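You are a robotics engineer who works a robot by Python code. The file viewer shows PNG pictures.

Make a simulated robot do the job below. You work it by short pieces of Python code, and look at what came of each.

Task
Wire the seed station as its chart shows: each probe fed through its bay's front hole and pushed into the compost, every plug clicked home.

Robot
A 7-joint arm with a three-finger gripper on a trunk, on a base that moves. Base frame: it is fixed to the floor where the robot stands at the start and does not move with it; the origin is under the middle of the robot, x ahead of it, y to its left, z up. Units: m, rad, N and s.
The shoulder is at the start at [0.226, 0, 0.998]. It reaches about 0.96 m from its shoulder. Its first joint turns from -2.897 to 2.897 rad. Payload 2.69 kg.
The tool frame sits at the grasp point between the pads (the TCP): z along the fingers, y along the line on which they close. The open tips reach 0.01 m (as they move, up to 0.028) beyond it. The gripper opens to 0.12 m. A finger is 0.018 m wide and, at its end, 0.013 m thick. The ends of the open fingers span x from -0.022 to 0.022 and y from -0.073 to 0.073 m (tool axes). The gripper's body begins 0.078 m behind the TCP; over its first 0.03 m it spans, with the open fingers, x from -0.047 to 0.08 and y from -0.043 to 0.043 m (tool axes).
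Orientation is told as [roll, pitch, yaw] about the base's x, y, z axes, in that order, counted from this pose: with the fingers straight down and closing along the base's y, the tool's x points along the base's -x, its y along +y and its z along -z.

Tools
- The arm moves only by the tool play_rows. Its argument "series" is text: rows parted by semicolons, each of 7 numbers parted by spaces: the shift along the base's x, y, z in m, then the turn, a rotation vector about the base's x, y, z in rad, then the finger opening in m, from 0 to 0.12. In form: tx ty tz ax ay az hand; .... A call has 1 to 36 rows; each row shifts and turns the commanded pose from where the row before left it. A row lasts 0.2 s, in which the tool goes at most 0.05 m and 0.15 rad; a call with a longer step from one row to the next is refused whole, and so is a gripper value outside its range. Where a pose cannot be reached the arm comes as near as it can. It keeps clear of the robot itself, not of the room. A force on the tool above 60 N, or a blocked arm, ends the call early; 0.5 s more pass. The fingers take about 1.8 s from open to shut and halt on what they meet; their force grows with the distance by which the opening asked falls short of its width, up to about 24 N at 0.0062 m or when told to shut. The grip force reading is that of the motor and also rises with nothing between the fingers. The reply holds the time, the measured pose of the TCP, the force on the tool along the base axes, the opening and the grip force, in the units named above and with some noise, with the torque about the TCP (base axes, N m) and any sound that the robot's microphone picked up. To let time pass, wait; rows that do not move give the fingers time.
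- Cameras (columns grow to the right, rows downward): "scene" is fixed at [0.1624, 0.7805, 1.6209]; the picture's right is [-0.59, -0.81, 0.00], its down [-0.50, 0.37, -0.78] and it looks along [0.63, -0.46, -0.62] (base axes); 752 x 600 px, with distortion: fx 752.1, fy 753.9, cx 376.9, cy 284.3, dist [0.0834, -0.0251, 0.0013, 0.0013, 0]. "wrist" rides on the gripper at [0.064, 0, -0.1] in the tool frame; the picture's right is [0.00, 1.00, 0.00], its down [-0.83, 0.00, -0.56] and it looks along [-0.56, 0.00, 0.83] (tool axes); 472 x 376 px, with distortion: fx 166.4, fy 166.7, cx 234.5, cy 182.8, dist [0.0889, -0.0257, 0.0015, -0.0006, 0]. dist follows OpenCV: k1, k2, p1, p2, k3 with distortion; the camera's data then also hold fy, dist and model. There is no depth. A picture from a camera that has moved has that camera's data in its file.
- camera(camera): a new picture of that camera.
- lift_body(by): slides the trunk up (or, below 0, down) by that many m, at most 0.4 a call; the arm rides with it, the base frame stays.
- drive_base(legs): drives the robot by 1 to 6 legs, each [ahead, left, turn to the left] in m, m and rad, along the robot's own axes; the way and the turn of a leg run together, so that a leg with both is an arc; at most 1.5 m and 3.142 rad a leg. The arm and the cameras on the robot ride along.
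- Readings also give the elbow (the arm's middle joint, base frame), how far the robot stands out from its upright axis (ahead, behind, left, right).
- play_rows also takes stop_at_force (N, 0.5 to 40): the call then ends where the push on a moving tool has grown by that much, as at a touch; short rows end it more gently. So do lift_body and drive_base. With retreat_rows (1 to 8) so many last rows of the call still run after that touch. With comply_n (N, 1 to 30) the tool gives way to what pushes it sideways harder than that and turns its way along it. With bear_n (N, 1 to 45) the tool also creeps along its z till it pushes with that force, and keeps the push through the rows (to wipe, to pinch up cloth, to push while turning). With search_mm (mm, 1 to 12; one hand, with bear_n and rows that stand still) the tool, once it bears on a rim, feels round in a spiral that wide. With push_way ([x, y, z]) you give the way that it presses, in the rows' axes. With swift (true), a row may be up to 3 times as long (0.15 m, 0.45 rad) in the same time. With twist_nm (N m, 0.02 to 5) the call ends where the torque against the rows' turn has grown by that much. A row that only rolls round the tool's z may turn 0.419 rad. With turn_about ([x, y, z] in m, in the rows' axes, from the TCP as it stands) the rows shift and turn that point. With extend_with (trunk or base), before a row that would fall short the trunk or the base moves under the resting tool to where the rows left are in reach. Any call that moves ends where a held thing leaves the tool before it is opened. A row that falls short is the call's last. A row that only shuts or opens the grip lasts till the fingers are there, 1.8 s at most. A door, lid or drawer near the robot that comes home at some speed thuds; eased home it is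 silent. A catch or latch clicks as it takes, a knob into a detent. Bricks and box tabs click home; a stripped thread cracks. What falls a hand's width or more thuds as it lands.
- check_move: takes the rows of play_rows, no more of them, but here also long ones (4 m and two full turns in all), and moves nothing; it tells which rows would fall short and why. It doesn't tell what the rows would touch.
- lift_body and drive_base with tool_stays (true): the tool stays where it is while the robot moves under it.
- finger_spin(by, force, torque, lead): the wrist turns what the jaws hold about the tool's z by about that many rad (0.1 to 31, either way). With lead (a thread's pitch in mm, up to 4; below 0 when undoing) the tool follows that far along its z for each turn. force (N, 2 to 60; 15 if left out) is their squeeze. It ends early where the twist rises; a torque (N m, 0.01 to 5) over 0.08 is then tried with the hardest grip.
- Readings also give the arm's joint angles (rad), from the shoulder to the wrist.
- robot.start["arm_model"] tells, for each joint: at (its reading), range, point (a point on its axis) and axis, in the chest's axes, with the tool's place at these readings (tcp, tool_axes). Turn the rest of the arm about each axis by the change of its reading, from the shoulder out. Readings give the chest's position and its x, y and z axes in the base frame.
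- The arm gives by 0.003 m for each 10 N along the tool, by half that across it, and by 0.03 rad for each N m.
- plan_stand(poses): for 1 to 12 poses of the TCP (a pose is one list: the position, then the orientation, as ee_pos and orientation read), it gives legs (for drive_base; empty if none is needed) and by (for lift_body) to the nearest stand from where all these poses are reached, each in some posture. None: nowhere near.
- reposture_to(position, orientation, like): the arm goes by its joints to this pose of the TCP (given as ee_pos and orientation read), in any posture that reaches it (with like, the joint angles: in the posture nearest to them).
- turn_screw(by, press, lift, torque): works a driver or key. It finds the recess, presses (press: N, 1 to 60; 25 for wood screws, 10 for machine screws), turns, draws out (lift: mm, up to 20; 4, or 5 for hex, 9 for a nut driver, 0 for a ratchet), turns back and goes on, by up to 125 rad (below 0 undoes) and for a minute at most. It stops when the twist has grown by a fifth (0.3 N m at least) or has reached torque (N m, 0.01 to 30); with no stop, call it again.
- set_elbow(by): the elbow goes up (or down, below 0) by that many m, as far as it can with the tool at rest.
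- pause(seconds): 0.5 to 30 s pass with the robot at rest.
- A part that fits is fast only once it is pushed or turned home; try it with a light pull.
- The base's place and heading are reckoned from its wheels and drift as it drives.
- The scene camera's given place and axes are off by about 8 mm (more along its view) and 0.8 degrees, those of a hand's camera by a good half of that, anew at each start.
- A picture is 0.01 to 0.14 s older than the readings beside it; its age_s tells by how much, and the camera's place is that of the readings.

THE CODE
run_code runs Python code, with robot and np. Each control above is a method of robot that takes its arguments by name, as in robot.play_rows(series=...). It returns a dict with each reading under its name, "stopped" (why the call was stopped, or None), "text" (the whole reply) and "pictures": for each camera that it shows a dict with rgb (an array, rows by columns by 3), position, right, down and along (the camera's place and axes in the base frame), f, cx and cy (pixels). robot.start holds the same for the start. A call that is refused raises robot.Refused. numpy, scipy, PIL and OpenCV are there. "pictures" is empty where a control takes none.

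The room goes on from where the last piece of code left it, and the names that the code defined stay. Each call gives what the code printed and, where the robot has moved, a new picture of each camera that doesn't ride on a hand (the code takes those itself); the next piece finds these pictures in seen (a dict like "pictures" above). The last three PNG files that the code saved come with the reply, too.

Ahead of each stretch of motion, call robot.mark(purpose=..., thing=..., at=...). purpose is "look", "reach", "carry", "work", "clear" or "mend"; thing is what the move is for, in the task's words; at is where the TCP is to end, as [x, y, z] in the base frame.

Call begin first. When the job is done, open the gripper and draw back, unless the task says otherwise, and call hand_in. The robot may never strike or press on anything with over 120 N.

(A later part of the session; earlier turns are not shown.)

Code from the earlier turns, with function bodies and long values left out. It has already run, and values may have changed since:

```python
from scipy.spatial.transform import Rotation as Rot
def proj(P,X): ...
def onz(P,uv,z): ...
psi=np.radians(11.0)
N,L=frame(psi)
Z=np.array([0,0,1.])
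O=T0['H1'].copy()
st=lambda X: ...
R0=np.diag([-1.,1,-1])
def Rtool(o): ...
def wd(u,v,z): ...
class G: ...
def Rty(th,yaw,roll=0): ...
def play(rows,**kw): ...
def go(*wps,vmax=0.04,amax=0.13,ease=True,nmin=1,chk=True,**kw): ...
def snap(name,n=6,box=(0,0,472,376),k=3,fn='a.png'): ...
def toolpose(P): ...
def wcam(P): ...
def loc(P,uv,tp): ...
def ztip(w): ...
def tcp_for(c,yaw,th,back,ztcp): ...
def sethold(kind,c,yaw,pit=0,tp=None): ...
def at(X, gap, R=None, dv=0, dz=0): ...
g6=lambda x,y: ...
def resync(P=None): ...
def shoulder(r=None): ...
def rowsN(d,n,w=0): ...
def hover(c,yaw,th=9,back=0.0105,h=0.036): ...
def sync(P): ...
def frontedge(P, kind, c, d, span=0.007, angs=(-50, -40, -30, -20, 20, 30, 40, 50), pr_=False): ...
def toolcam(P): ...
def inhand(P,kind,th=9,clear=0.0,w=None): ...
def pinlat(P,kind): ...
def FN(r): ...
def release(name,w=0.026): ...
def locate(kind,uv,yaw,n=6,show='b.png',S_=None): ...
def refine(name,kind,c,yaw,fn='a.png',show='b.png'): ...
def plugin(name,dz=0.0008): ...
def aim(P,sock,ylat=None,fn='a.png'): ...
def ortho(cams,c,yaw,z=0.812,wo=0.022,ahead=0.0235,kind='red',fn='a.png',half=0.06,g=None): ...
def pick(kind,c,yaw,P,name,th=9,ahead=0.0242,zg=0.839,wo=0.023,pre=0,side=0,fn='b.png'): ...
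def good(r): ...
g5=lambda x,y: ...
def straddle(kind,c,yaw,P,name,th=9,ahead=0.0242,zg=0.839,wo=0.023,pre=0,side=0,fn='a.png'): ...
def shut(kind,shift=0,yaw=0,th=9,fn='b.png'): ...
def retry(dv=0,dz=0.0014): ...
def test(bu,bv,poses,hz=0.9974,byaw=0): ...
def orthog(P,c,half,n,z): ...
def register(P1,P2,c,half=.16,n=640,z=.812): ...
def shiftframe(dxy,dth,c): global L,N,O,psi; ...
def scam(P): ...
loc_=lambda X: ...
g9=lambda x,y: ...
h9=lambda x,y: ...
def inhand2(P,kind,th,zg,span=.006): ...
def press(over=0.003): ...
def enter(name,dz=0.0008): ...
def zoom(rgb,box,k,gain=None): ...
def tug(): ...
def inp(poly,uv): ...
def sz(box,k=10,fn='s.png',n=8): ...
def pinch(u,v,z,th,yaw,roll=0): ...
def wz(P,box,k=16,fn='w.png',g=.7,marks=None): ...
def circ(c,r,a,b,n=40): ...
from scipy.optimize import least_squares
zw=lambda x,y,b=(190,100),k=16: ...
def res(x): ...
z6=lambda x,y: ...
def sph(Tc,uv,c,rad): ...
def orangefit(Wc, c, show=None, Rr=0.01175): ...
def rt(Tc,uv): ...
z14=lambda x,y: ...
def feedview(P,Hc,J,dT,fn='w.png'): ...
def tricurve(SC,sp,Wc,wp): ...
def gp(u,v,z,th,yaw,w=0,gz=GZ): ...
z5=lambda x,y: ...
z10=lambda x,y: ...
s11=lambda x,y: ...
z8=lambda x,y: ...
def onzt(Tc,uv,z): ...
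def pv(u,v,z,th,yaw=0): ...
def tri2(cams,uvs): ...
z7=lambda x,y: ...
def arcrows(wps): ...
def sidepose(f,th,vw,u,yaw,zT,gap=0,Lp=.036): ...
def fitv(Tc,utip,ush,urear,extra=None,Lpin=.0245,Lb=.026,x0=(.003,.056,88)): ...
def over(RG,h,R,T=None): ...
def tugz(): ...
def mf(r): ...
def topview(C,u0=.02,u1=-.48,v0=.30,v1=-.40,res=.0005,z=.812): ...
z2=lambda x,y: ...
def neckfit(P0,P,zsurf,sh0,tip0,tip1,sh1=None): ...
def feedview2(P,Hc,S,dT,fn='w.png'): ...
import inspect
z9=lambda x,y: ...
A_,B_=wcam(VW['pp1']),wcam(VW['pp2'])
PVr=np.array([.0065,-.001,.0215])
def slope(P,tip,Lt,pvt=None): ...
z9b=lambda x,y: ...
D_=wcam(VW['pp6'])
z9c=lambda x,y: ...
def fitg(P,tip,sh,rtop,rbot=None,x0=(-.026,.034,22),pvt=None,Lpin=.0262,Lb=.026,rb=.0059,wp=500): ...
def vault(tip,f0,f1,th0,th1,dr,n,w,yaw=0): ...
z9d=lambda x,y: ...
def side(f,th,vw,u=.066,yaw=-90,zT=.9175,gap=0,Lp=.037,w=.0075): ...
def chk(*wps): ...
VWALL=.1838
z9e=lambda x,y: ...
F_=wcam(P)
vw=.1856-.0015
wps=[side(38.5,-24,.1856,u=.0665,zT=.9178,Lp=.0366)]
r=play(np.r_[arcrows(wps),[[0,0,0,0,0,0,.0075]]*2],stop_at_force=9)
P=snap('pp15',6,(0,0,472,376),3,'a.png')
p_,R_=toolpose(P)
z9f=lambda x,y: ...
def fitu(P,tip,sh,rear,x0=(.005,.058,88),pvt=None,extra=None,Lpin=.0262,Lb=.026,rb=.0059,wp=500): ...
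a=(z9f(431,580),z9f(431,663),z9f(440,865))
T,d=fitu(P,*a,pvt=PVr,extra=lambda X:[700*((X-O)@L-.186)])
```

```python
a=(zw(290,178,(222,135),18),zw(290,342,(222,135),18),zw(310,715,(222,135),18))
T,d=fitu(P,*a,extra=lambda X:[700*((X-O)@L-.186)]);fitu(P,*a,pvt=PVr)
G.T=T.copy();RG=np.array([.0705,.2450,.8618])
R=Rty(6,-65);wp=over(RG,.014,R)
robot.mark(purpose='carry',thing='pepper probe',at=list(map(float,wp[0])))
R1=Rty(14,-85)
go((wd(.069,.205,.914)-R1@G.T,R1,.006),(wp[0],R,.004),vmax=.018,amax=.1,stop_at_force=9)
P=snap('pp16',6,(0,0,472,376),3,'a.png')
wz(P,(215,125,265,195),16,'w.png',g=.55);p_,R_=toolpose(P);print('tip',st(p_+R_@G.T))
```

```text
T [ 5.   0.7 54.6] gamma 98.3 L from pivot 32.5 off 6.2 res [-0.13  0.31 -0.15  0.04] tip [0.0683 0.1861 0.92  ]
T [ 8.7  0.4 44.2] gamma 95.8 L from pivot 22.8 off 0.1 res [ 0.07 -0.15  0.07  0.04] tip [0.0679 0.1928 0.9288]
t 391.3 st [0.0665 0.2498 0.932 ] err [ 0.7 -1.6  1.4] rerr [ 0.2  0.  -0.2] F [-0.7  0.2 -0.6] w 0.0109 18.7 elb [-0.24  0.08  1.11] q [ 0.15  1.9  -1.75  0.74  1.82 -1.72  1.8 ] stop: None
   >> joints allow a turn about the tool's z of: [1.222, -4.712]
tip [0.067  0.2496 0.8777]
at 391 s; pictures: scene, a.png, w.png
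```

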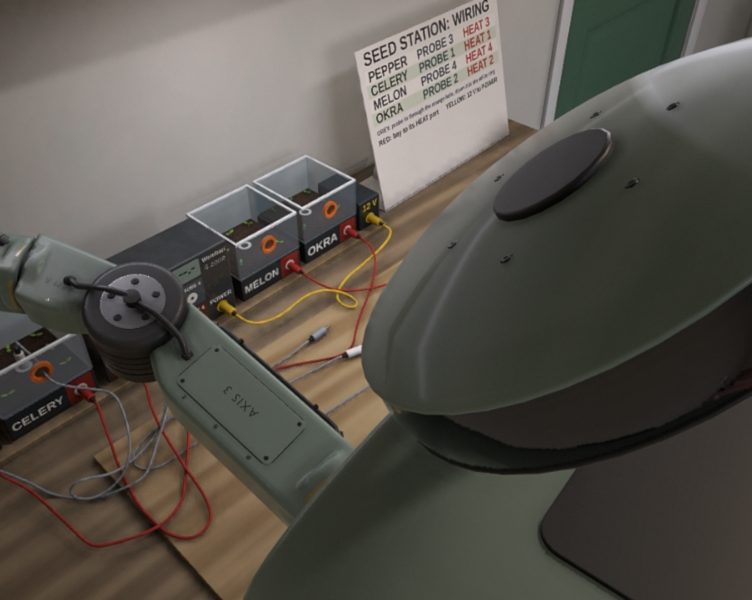

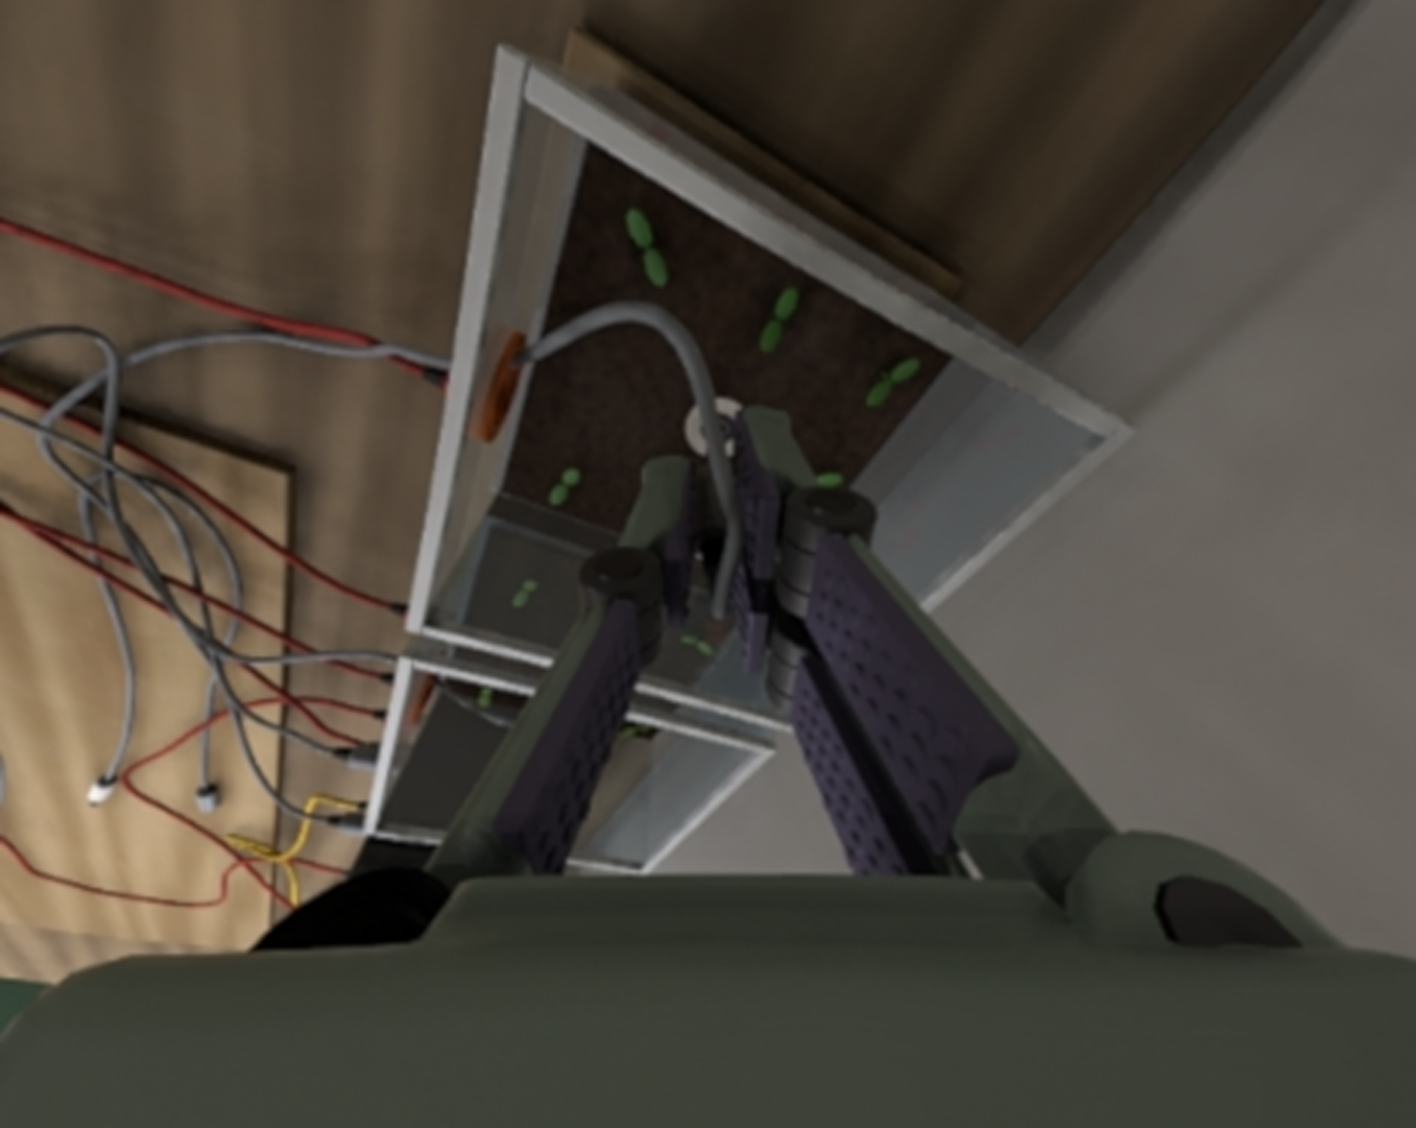

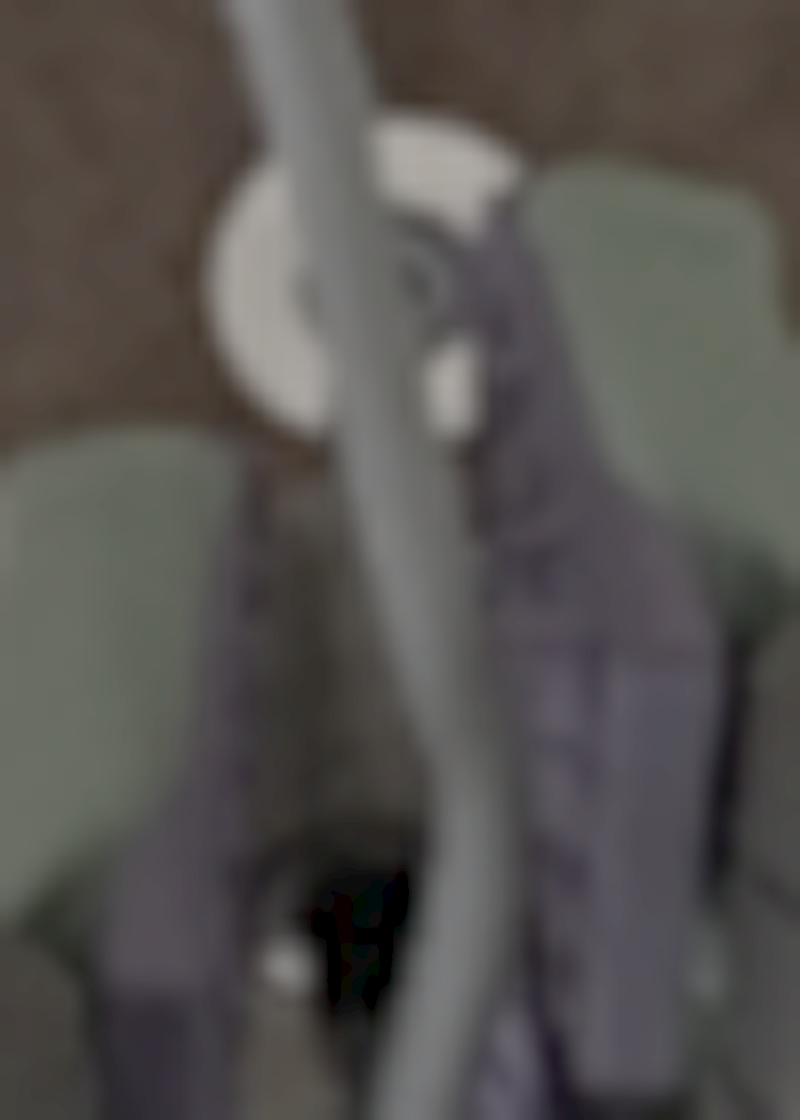

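```python
W_=wcam(P);e=onz(W_,(239.0,142.2),.8618)-onz(W_,(237.8,143.6),.8618);print('corr',e@N,e@L,'ring',st(onz(W_,(239.0,142.2),.8618)))
rd=G.R@(G.T-G.mp);rd/=np.linalg.norm(rd)
robot.mark(purpose='work',thing='pepper probe',at=list(map(float,wd(.0705,.245,.891))))
rows=[list(e*.6+rd*.003)+[0,0,0,.004],list(e*.4+rd*.004)+[0,0,0,.004]]+[list(rd*.003)+[0,0,0,.004]]*2+[list(rd*.0015)+[0,0,0,.004]]*3+[list(rd*.0005-.0012*Z)+[0,0,0,.004]]*3
r=play(rows,stop_at_force=3)
P=snap('pp17',6,(0,0,472,376),3,None)
wz(P,(215,125,265,195),16,'w.png',g=.55);p_,R_=toolpose(P);print('tip',st(p_+R_@G.T))
```

```text
corr 0.00043457449433793703 0.0019349451351194022 ring [0.0711 0.2454 0.8618]
t 393.6 st [0.0708 0.2454 0.9111] err [ 0.2 -0.5  1.1] rerr [ 0.1  0.2 -0.2] F [ 0.1  0.1 -0.2] w 0.0109 18.8 elb [-0.24  0.07  1.1 ] q [ 0.17  1.87 -1.75  0.76  1.8  -1.69  1.8 ] stop: None
   >> joints allow a turn about the tool's z of: [1.222, -4.712]
tip [0.0716 0.245  0.8568]
at 394 s; pictures: scene, w.png
```

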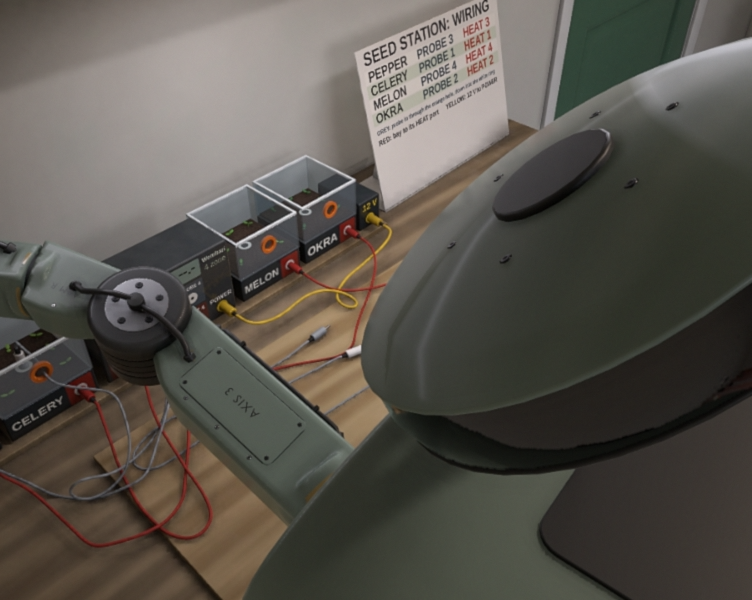

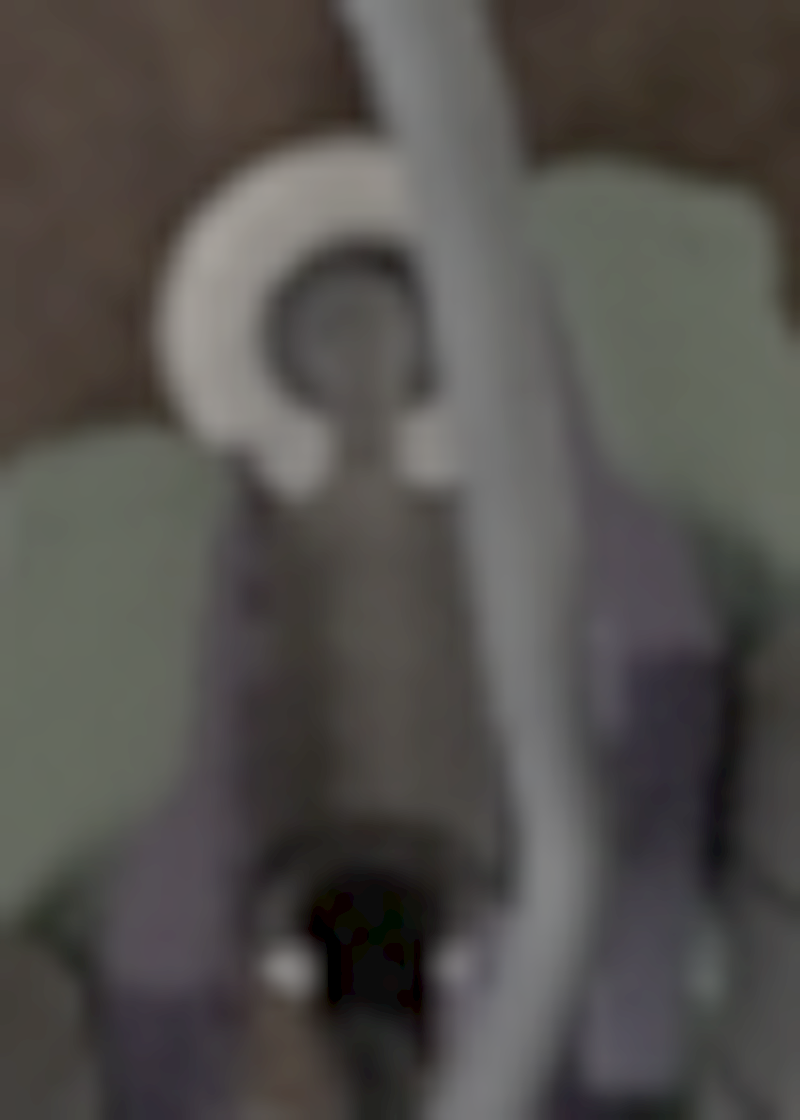

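```python
rows=[list(-.003*Z)+[0,0,0,0]]*5+[list(-.0015*Z)+[0,0,0,0]]*8
r=play(rows,stop_at_force=11)
print(r['text'])
P=snap('pp18',6,(0,0,472,376),3,None)
wz(P,(215,125,265,195),16,'w.png',g=.55);p_,R_=toolpose(P);print('tip',st(p_+R_@G.T))
```

```text
t 395.9 st [0.0694 0.2451 0.8992] err [0. 0. 0.] rerr [0. 0. 0.] F [-1.8 -1.2  2.1] w 0.0105 18.2 elb [-0.24  0.07  1.1 ] q [ 0.17  1.86 -1.78  0.78  1.82 -1.67  1.81] stop: stopped in row 9: the force on the tool changed by as much as was asked; the commanded pose now lies on the row's line, as far along as the tool got
   >> joints allow a turn about the tool's z of: [1.222, -4.712]
   >> stopped in row 9: the force on the tool changed by as much as was asked; the commanded pose now lies on the row's line, as far along as the tool got
time_s: 395.9
ee_pos: [1.037, 0.8583, 0.8992]
orientation: [-0.003, -0.107, -0.938]
contact_force: [-1.5, -1.5, 2.1]
moment: [-0.15, 0.02, 0.02]
grip_width: 0.0105
grip_force: 18.2
joint angles: [0.169, 1.864, -1.775, 0.78, 1.817, -1.669, 1.808]
elbow: [0.7715, 0.6237, 1.0965]
joints allow a turn about the tool's z of: [1.222, -4.712]
trunk travel left (down, up): [-0.576, 0.037]
robot x, y, heading: [0.2121, 0.4863, 0.29]
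stands out: [0.942, 0.306, 0.306, 0.306]
chest position: [0.3329, 0.5212, 0.9997]
chest axes: [[0.9593, 0.2825, 0.0003], [-0.2825, 0.9593, 0.0001], [-0.0002, -0.0002, 1.0]]
stopped in row 9: the force on the tool changed by as much as was asked; the commanded pose now lies on the row's line, as far along as the tool got
tip [0.0709 0.2445 0.8447]
at 396 s; pictures: scene, w.png
```

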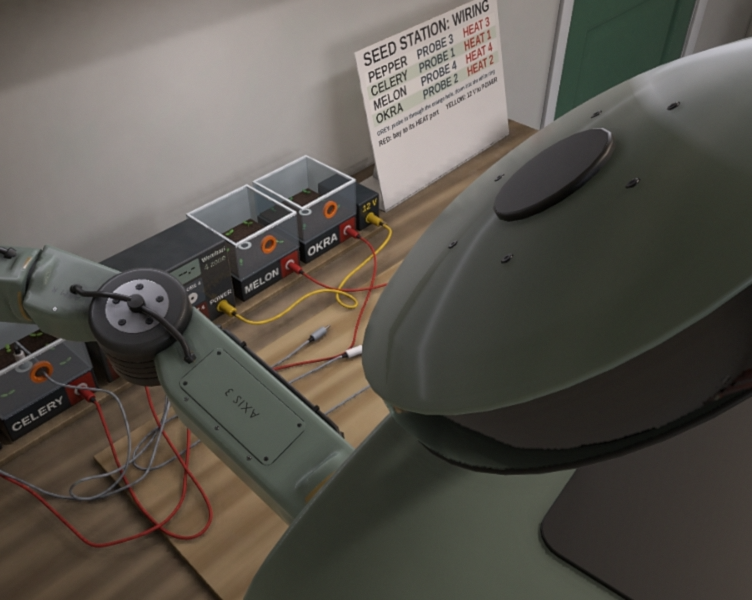

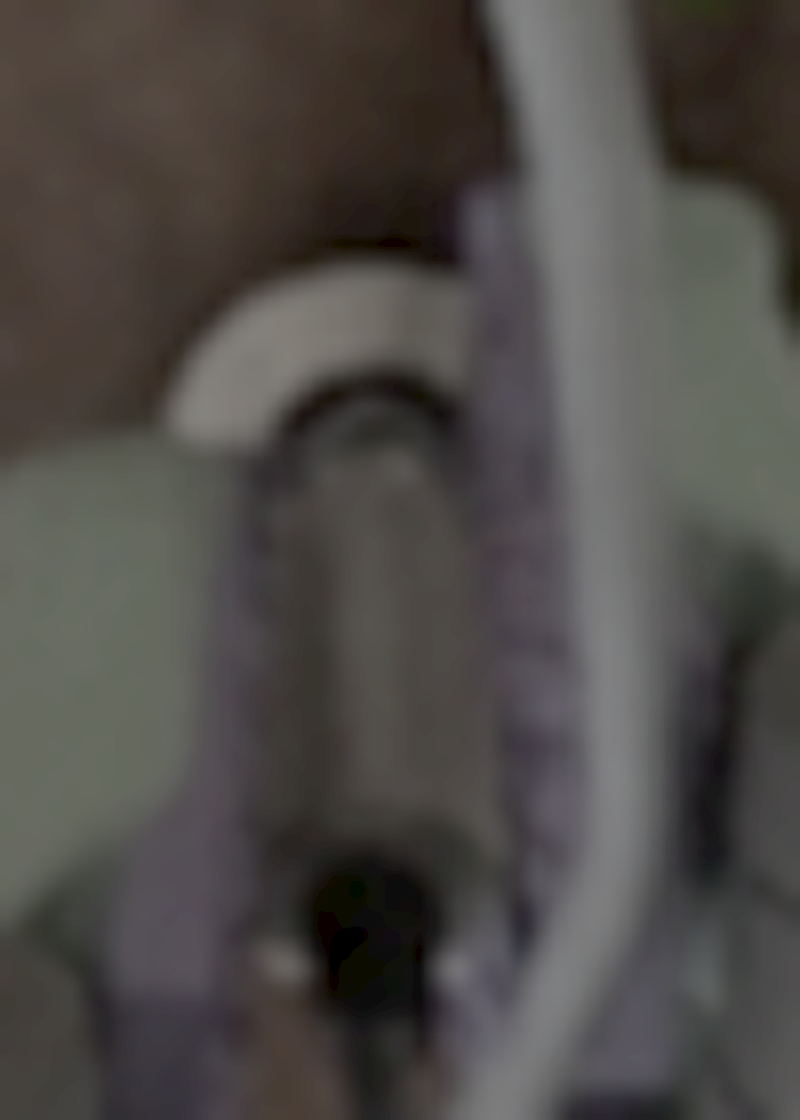

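```python
c=wd(.0709,.2448,.855);R=Rty(9.5,-65);dR=R@G.R.T
t=c+dR@(G.p-c)+.0003*(-N-L)
rows=list(arcrows([(G.p+(t-G.p)*s,Rty(6+3.5*s,-65),0) for s in (.5,1)]))+[[0,0,0,0,0,0,0]]*2
r=play(rows);print(r['moment'])
r=play([list(-.0015*Z)+[0,0,0,0]]*9,stop_at_force=12)
print(r['moment'])
P=snap('pp19',6,(0,0,472,376),3,None)
wz(P,(215,125,265,195),16,'w.png',g=.55);p_,R_=toolpose(P);print('tip',st(p_+R_@G.T))
```

```text
t 396.8 st [0.0688 0.247  0.8989] err [ 0.9  0.  -0.2] rerr [0.3 0.2 0.4] F [-1.9  1.8  0.7] w 0.0105 17.4 elb [-0.24  0.07  1.1 ] q [ 0.16  1.87 -1.79  0.81  1.79 -1.67  1.83] stop: None
   >> mean force: [-1.94, 1.55, -0.57]
   >> joints allow a turn about the tool's z of: [1.222, -4.712]
[0.08, 0.13, 0.02]
t 399.4 st [0.0681 0.2472 0.8927] err [0. 0. 0.] rerr [0. 0. 0.] F [-1.6  1.8  1.4] w 0.0105 18.3 elb [-0.24  0.07  1.1 ] q [ 0.17  1.86 -1.78  0.83  1.78 -1.66  1.84] stop: stopped in row 9: the force on the tool changed by as much as was asked; the commanded pose now lies on the row's line, as far along as the tool got
   >> joints allow a turn about the tool's z of: [1.222, -4.712]
   >> stopped in row 9: the force on the tool changed by as much as was asked; the commanded pose now lies on the row's line, as far along as the tool got
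[0.03, 0.14, 0.05]
tip [0.071  0.2446 0.8377]
at 399 s; pictures: scene, w.png
```

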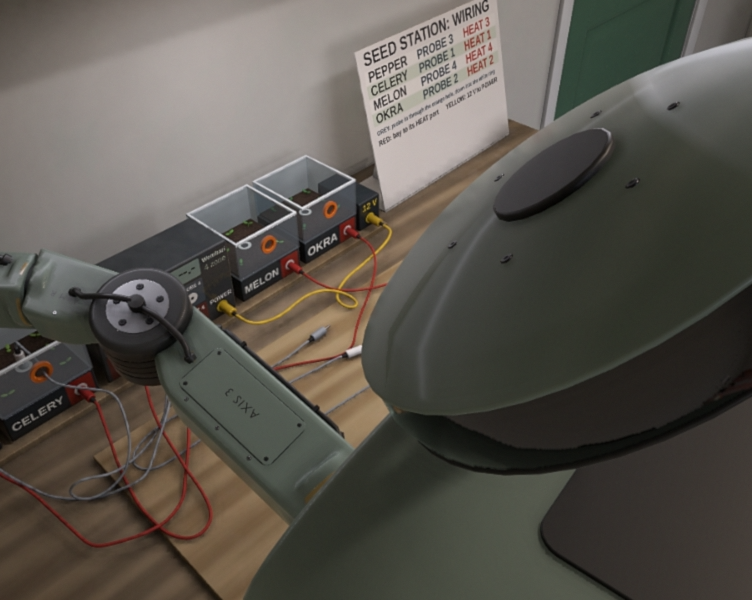

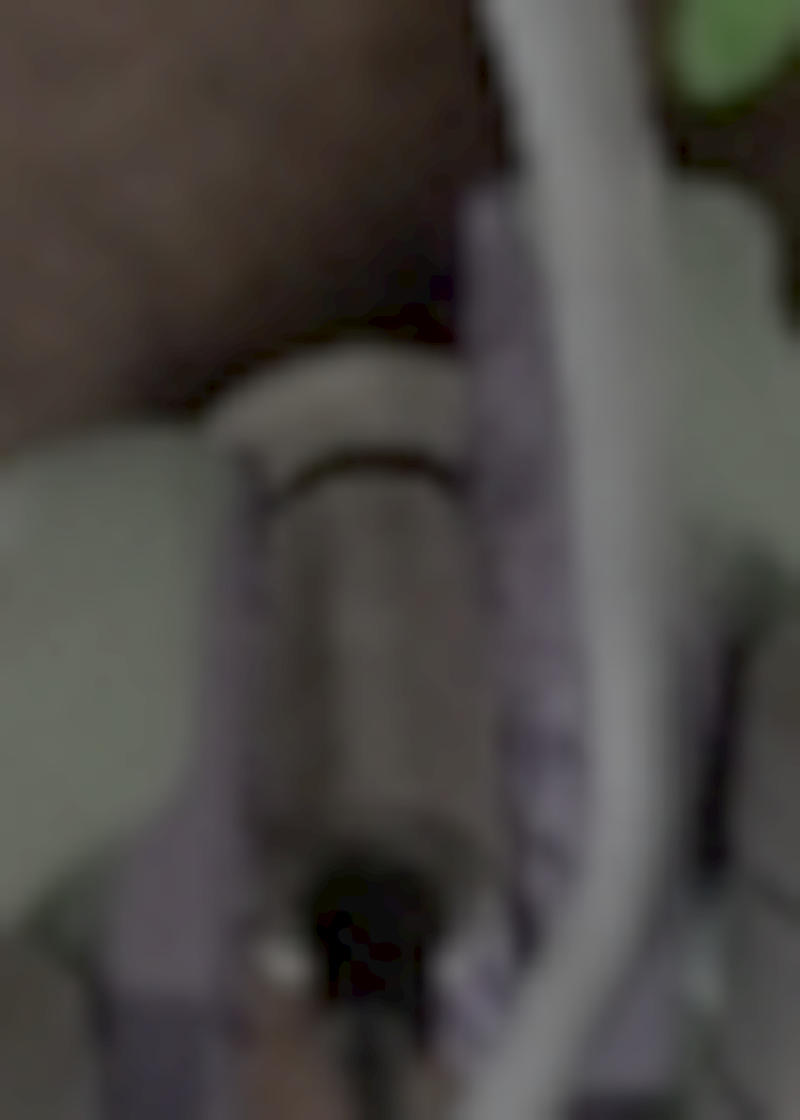

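```python
R=Rty(0,-65);t=wd(.0709,.2448,.9005)-R@np.array([0,.0004,0])
robot.mark(purpose='work',thing='pepper probe',at=list(map(float,wd(.0709,.2448,.897))))
play([[0,0,0,0,0,0,.019]]);go((t,R,.019),vmax=.005,amax=.06)
P=snap('pp20',6,(0,0,472,376),3,None)
wz(P,(215,125,265,195),16,'w.png',g=.55)
```

```text
t 399.9 st [0.0694 0.2471 0.8933] err [1.3 0.1 0.6] rerr [-0.2 -0.3  0.1] F [-1.3  0.7  3.3] w 0.0185 0.1 elb [-0.24  0.07  1.1 ] q [ 0.18  1.87 -1.78  0.84  1.77 -1.66  1.84] stop: None
   >> mean force: [-1.88, 0.54, 2.83]
   >> joints allow a turn about the tool's z of: [1.222, -4.712]
t 401.2 st [0.0717 0.2449 0.8979] err [ 1.1  0.5 -2.6] rerr [-0.5 -0.1  0. ] F [-0.4 -0.  -0.2] w 0.0185 0.1 elb [-0.24  0.07  1.09] q [ 0.18  1.83 -1.71  0.73  1.84 -1.68  1.76] stop: None
   >> joints allow a turn about the tool's z of: [1.222, -4.712]
at 401 s; pictures: scene, w.png
```

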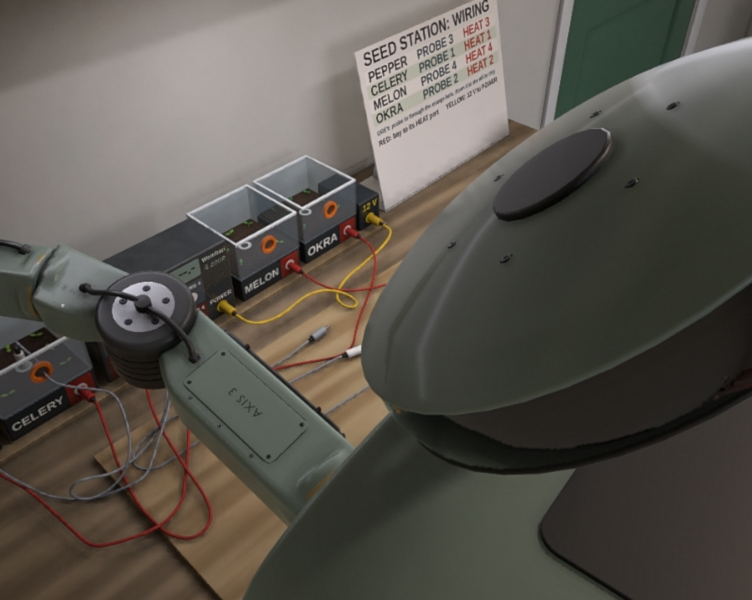

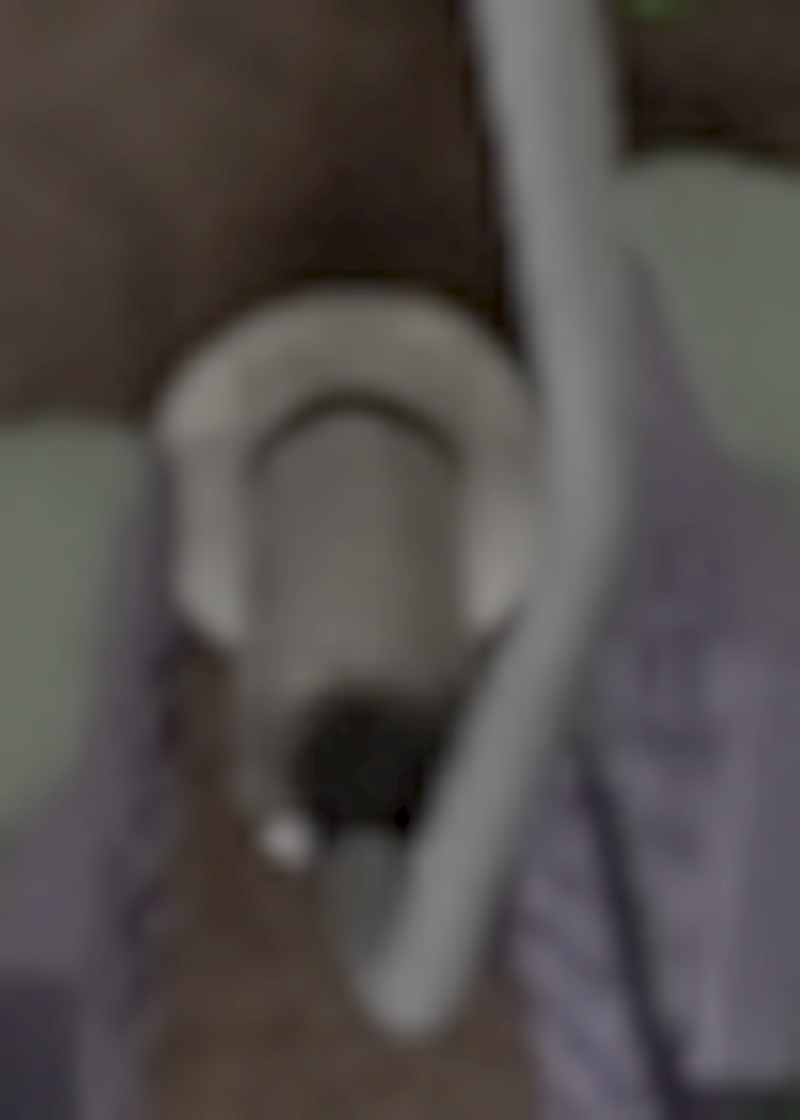

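```python
play([[0,0,0,0,0,0,0]])
r=play([list(-.001*Z)+[0,0,0,0]]*10,stop_at_force=13)
print(r['text'])
P=snap('pp21',6,(0,0,472,376),3,None)
wz(P,(215,125,265,195),16,'w.png',g=.55)
```

```text
t 402.0 st [0.0715 0.2446 0.8978] err [ 0.9  0.2 -2.7] rerr [-0.6 -0.  -0.1] F [-2.4 -1.2 -0.8] w 0.0108 23.8 elb [-0.24  0.07  1.09] q [ 0.18  1.83 -1.71  0.73  1.84 -1.68  1.76] stop: None
   >> mean force: [-0.47, -0.36, -0.03]
   >> joints allow a turn about the tool's z of: [1.222, -4.712]
t 404.2 st [0.0713 0.2429 0.8952] err [ 1.1 -1.5  4.7] rerr [-0.6 -0.2 -0.1] F [-0.4 -2.  10.2] w 0.0108 23.9 elb [-0.24  0.06  1.08] q [ 0.19  1.83 -1.71  0.74  1.83 -1.68  1.77] stop: None
   >> joints allow a turn about the tool's z of: [1.222, -4.712]
   >> heard: snap
time_s: 404.2
ee_pos: [1.0393, 0.8565, 0.8952]
orientation: [-0.003, -0.01, -0.936]
contact_force: [0.0, -2.0, 10.2]
moment: [-0.09, 0.01, -0.02]
grip_width: 0.0108
grip_force: 23.9
joint angles: [0.187, 1.826, -1.709, 0.74, 1.834, -1.676, 1.77]
elbow: [0.77, 0.6164, 1.0843]
joints allow a turn about the tool's z of: [1.222, -4.712]
trunk travel left (down, up): [-0.576, 0.037]
robot x, y, heading: [0.2121, 0.4863, 0.29]
stands out: [0.948, 0.306, 0.306, 0.306]
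chest position: [0.3325, 0.5209, 1.0]
chest axes: [[0.9593, 0.2825, 0.0011], [-0.2825, 0.9593, 0.0003], [-0.0009, -0.0005, 1.0]]
heard: snap
at 404 s; pictures: scene, w.png
```

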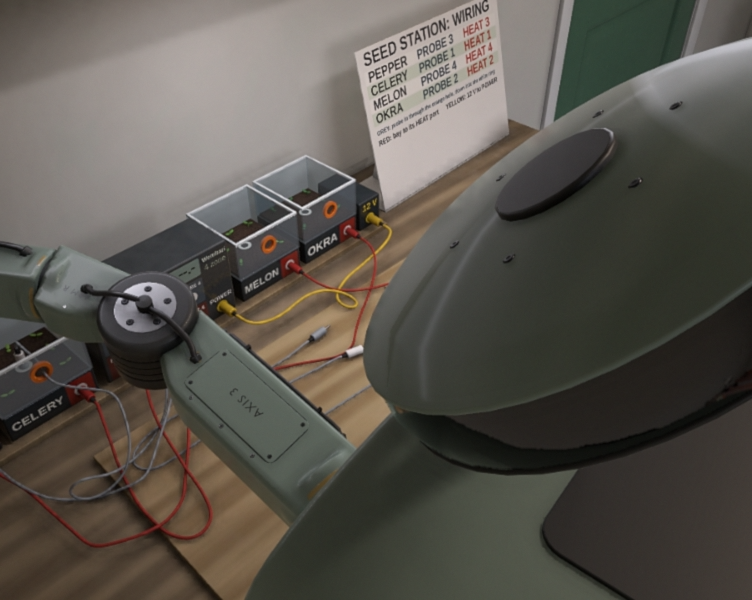

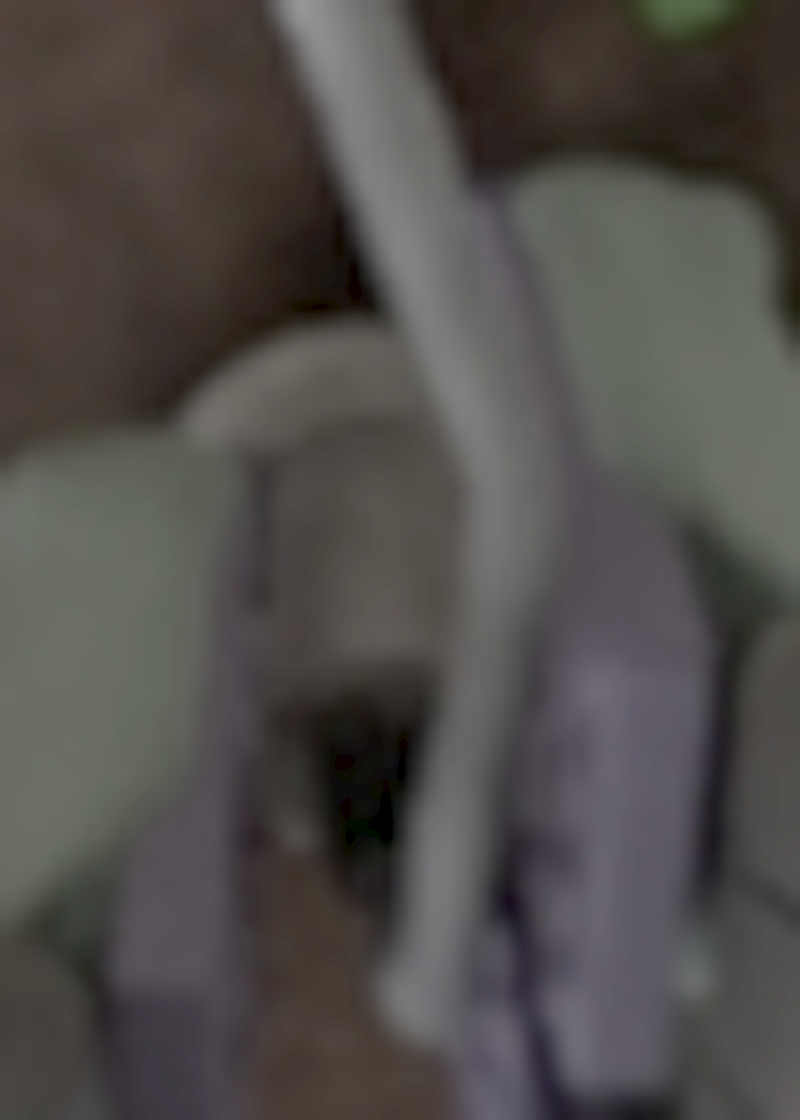

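```python
tgt=wd(-.10,.17,1.03)
robot.mark(purpose='clear',thing='pepper probe',at=list(map(float,tgt)))
play([list(.003*Z)+[0,0,0,.028]])
go((wd(.071,.2445,.965),G.R,.03),(wd(.04,.235,1.005),Rty(3,-45),.03),(tgt,Rty(12,0),.03),vmax=.04,amax=.14)
P=snap('pp22',6,(0,0,472,376),3,'a.png')
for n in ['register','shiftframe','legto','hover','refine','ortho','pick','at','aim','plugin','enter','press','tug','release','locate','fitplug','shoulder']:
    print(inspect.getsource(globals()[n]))
```

```text
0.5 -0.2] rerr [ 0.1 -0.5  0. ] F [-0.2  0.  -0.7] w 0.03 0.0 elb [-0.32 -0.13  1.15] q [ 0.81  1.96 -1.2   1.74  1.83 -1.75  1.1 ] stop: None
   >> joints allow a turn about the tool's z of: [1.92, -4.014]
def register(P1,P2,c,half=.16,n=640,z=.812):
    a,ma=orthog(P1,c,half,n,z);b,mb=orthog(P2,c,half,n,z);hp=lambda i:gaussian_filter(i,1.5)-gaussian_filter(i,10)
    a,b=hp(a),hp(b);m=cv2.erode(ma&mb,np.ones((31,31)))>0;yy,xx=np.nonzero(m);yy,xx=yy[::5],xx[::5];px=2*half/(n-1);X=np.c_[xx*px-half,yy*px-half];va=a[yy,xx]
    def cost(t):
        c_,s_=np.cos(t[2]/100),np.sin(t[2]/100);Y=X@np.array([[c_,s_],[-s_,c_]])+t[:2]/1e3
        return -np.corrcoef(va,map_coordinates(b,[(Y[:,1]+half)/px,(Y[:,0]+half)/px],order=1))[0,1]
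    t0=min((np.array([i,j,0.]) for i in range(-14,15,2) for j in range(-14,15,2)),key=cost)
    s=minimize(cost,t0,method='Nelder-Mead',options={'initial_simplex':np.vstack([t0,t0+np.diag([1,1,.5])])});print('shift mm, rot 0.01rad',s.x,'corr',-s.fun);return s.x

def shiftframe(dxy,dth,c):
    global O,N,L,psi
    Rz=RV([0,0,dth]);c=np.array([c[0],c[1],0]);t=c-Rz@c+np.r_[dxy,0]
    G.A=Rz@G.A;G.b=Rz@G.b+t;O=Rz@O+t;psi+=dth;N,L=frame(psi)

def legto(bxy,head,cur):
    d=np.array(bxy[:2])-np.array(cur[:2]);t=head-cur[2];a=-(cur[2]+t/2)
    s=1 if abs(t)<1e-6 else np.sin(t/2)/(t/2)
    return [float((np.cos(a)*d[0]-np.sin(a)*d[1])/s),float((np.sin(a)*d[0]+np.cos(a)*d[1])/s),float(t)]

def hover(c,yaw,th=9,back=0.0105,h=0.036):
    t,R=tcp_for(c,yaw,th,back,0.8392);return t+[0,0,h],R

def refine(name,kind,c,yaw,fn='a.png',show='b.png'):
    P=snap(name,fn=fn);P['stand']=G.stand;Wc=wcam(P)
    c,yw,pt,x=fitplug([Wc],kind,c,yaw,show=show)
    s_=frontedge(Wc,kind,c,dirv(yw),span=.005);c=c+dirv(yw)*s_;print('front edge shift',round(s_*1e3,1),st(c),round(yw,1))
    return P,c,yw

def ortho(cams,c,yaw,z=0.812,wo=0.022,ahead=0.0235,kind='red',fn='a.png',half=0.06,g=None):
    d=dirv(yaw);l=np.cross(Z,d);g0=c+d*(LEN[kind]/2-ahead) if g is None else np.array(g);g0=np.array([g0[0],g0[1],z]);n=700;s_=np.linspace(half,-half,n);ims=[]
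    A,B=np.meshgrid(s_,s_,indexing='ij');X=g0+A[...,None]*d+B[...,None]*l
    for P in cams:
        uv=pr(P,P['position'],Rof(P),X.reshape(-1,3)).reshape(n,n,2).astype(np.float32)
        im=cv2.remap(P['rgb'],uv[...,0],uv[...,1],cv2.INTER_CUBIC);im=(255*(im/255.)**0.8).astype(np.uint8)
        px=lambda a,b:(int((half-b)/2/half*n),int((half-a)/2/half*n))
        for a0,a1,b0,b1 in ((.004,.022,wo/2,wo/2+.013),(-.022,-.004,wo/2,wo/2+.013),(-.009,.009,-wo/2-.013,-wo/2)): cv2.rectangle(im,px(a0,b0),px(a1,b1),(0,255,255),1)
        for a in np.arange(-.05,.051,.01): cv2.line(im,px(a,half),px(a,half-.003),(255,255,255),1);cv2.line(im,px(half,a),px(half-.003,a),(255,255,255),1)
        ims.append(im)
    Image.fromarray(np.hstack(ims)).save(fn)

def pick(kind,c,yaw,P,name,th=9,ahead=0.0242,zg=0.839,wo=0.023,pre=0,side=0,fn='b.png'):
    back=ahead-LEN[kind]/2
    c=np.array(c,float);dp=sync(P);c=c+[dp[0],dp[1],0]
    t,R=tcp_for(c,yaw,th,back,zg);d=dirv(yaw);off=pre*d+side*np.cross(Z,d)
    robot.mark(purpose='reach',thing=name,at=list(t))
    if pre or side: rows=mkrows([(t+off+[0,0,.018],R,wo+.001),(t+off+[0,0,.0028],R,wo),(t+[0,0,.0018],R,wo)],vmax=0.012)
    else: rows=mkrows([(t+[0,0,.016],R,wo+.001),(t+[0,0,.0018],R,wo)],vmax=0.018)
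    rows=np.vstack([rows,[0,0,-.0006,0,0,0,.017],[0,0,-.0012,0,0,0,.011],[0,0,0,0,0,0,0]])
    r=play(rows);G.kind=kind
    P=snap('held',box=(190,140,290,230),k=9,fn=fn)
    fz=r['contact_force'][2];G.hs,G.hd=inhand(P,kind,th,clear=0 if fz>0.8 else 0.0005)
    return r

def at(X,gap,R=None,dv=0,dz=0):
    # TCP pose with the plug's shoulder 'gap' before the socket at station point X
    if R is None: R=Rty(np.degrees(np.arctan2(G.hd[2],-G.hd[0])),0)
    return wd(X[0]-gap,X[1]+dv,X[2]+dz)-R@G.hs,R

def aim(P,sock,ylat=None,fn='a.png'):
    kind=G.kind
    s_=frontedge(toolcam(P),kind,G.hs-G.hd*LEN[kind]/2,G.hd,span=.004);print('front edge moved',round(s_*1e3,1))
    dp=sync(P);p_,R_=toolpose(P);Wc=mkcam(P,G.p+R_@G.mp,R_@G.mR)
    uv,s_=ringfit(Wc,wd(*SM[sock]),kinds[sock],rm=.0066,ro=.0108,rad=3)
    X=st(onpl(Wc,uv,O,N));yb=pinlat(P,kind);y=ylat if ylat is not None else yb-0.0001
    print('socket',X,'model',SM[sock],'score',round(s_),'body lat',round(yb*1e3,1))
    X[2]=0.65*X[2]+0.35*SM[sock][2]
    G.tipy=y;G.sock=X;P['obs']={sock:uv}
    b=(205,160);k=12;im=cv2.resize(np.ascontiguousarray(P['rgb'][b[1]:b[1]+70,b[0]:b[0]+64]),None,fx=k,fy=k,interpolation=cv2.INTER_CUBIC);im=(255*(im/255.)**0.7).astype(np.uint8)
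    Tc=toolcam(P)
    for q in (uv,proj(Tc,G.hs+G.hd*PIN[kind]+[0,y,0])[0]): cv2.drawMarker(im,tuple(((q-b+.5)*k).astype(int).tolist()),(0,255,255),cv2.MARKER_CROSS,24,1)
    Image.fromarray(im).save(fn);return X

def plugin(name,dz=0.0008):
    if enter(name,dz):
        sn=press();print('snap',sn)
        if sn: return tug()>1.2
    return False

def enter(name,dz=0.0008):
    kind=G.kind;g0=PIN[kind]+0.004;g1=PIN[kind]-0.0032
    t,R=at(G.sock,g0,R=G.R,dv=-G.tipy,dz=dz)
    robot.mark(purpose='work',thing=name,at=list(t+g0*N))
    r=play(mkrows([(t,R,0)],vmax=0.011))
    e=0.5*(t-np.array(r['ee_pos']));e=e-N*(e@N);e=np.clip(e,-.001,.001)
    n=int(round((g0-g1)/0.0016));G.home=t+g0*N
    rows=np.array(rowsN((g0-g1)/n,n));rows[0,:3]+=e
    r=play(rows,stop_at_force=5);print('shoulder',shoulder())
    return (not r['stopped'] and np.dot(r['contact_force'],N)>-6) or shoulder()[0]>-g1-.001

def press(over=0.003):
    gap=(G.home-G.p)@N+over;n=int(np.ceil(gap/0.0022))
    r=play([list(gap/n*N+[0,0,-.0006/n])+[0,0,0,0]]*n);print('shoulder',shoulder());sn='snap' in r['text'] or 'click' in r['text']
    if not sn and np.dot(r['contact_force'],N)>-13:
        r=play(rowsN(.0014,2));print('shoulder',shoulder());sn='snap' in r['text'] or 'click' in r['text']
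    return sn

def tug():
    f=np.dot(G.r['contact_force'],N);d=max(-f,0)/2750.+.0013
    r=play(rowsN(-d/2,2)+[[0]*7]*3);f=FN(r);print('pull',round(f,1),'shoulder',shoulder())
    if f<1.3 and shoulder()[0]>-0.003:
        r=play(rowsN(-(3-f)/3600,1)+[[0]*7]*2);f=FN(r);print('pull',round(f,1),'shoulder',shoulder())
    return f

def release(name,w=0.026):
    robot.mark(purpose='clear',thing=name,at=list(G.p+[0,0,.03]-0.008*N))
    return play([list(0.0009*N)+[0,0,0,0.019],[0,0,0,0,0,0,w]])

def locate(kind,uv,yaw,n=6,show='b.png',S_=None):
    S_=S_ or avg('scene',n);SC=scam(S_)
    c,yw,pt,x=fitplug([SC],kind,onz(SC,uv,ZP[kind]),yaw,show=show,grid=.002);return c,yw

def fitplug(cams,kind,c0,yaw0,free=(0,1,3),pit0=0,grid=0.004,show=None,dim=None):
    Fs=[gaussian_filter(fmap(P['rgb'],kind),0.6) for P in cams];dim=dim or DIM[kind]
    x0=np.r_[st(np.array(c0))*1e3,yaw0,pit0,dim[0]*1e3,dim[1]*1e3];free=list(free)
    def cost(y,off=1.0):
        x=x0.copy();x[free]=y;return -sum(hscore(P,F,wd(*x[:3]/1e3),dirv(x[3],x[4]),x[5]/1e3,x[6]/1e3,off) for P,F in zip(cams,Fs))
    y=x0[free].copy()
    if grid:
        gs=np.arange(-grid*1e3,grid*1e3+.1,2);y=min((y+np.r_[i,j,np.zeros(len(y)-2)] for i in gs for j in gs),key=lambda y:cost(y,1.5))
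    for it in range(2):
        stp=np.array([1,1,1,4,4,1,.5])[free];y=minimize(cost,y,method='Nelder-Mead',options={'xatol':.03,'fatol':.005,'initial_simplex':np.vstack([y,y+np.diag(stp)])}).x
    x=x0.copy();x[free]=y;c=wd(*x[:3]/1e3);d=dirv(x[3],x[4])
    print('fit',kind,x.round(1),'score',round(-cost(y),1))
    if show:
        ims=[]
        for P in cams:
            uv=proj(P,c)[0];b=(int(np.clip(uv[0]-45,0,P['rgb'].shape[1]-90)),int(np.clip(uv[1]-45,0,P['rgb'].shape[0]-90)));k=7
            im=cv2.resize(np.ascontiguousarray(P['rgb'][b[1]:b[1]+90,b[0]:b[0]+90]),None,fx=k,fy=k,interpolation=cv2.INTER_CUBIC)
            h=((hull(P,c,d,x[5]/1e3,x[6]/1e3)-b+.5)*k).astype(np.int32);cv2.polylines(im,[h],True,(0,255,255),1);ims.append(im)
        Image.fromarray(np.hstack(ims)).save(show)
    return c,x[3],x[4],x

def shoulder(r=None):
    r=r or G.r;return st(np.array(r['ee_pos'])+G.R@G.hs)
at 408 s; pictures: scene, a.png
```

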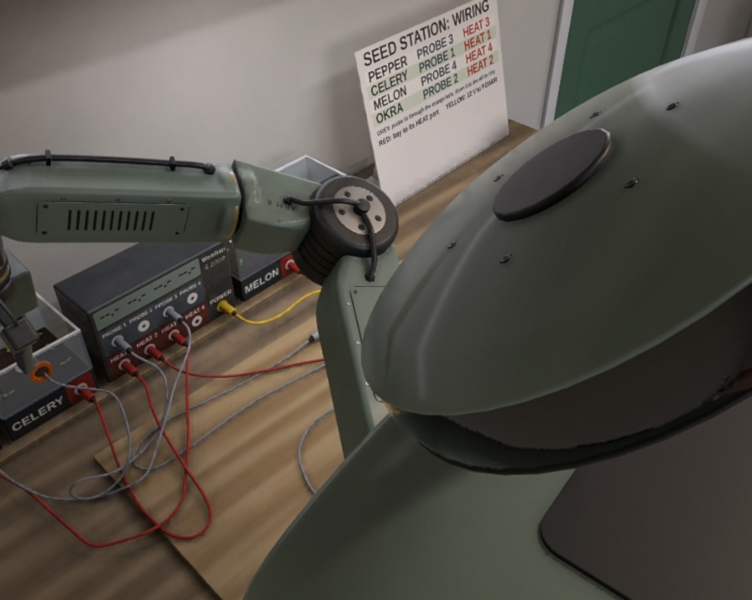

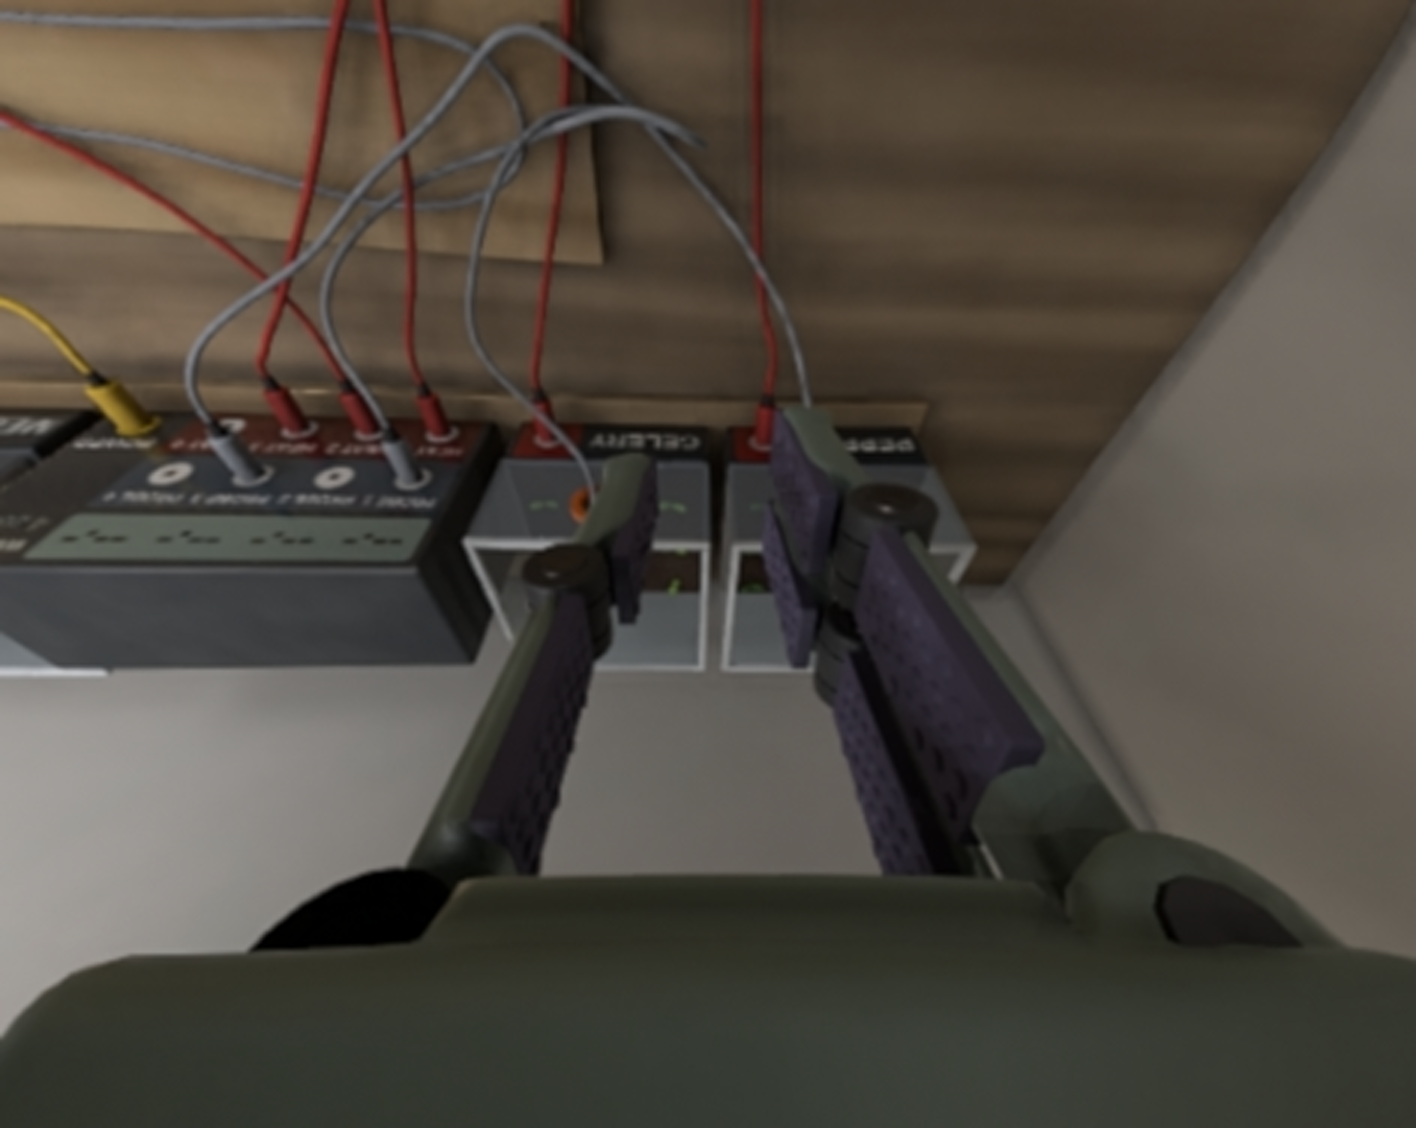

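```python
def eul(R): 
    return list(Rot.from_matrix(R@R0.T).as_euler('xyz'))
print(eul(G.R),G.r['orientation'])
cur=[.2121,.4863,.29];print(st(np.array([cur[0],cur[1],0])),psi)
print(G.stand if hasattr(G,'stand') else None)
```

```text
[np.float64(1.3877787807814457e-17), np.float64(-0.20943951023931962), np.float64(0.20003203629053756)] [-0.001, -0.219, 0.201]
[-0.8129  0.0444  0.    ] 0.20003203629053729
2
at 408 s; pictures: none, as the robot has not moved
```

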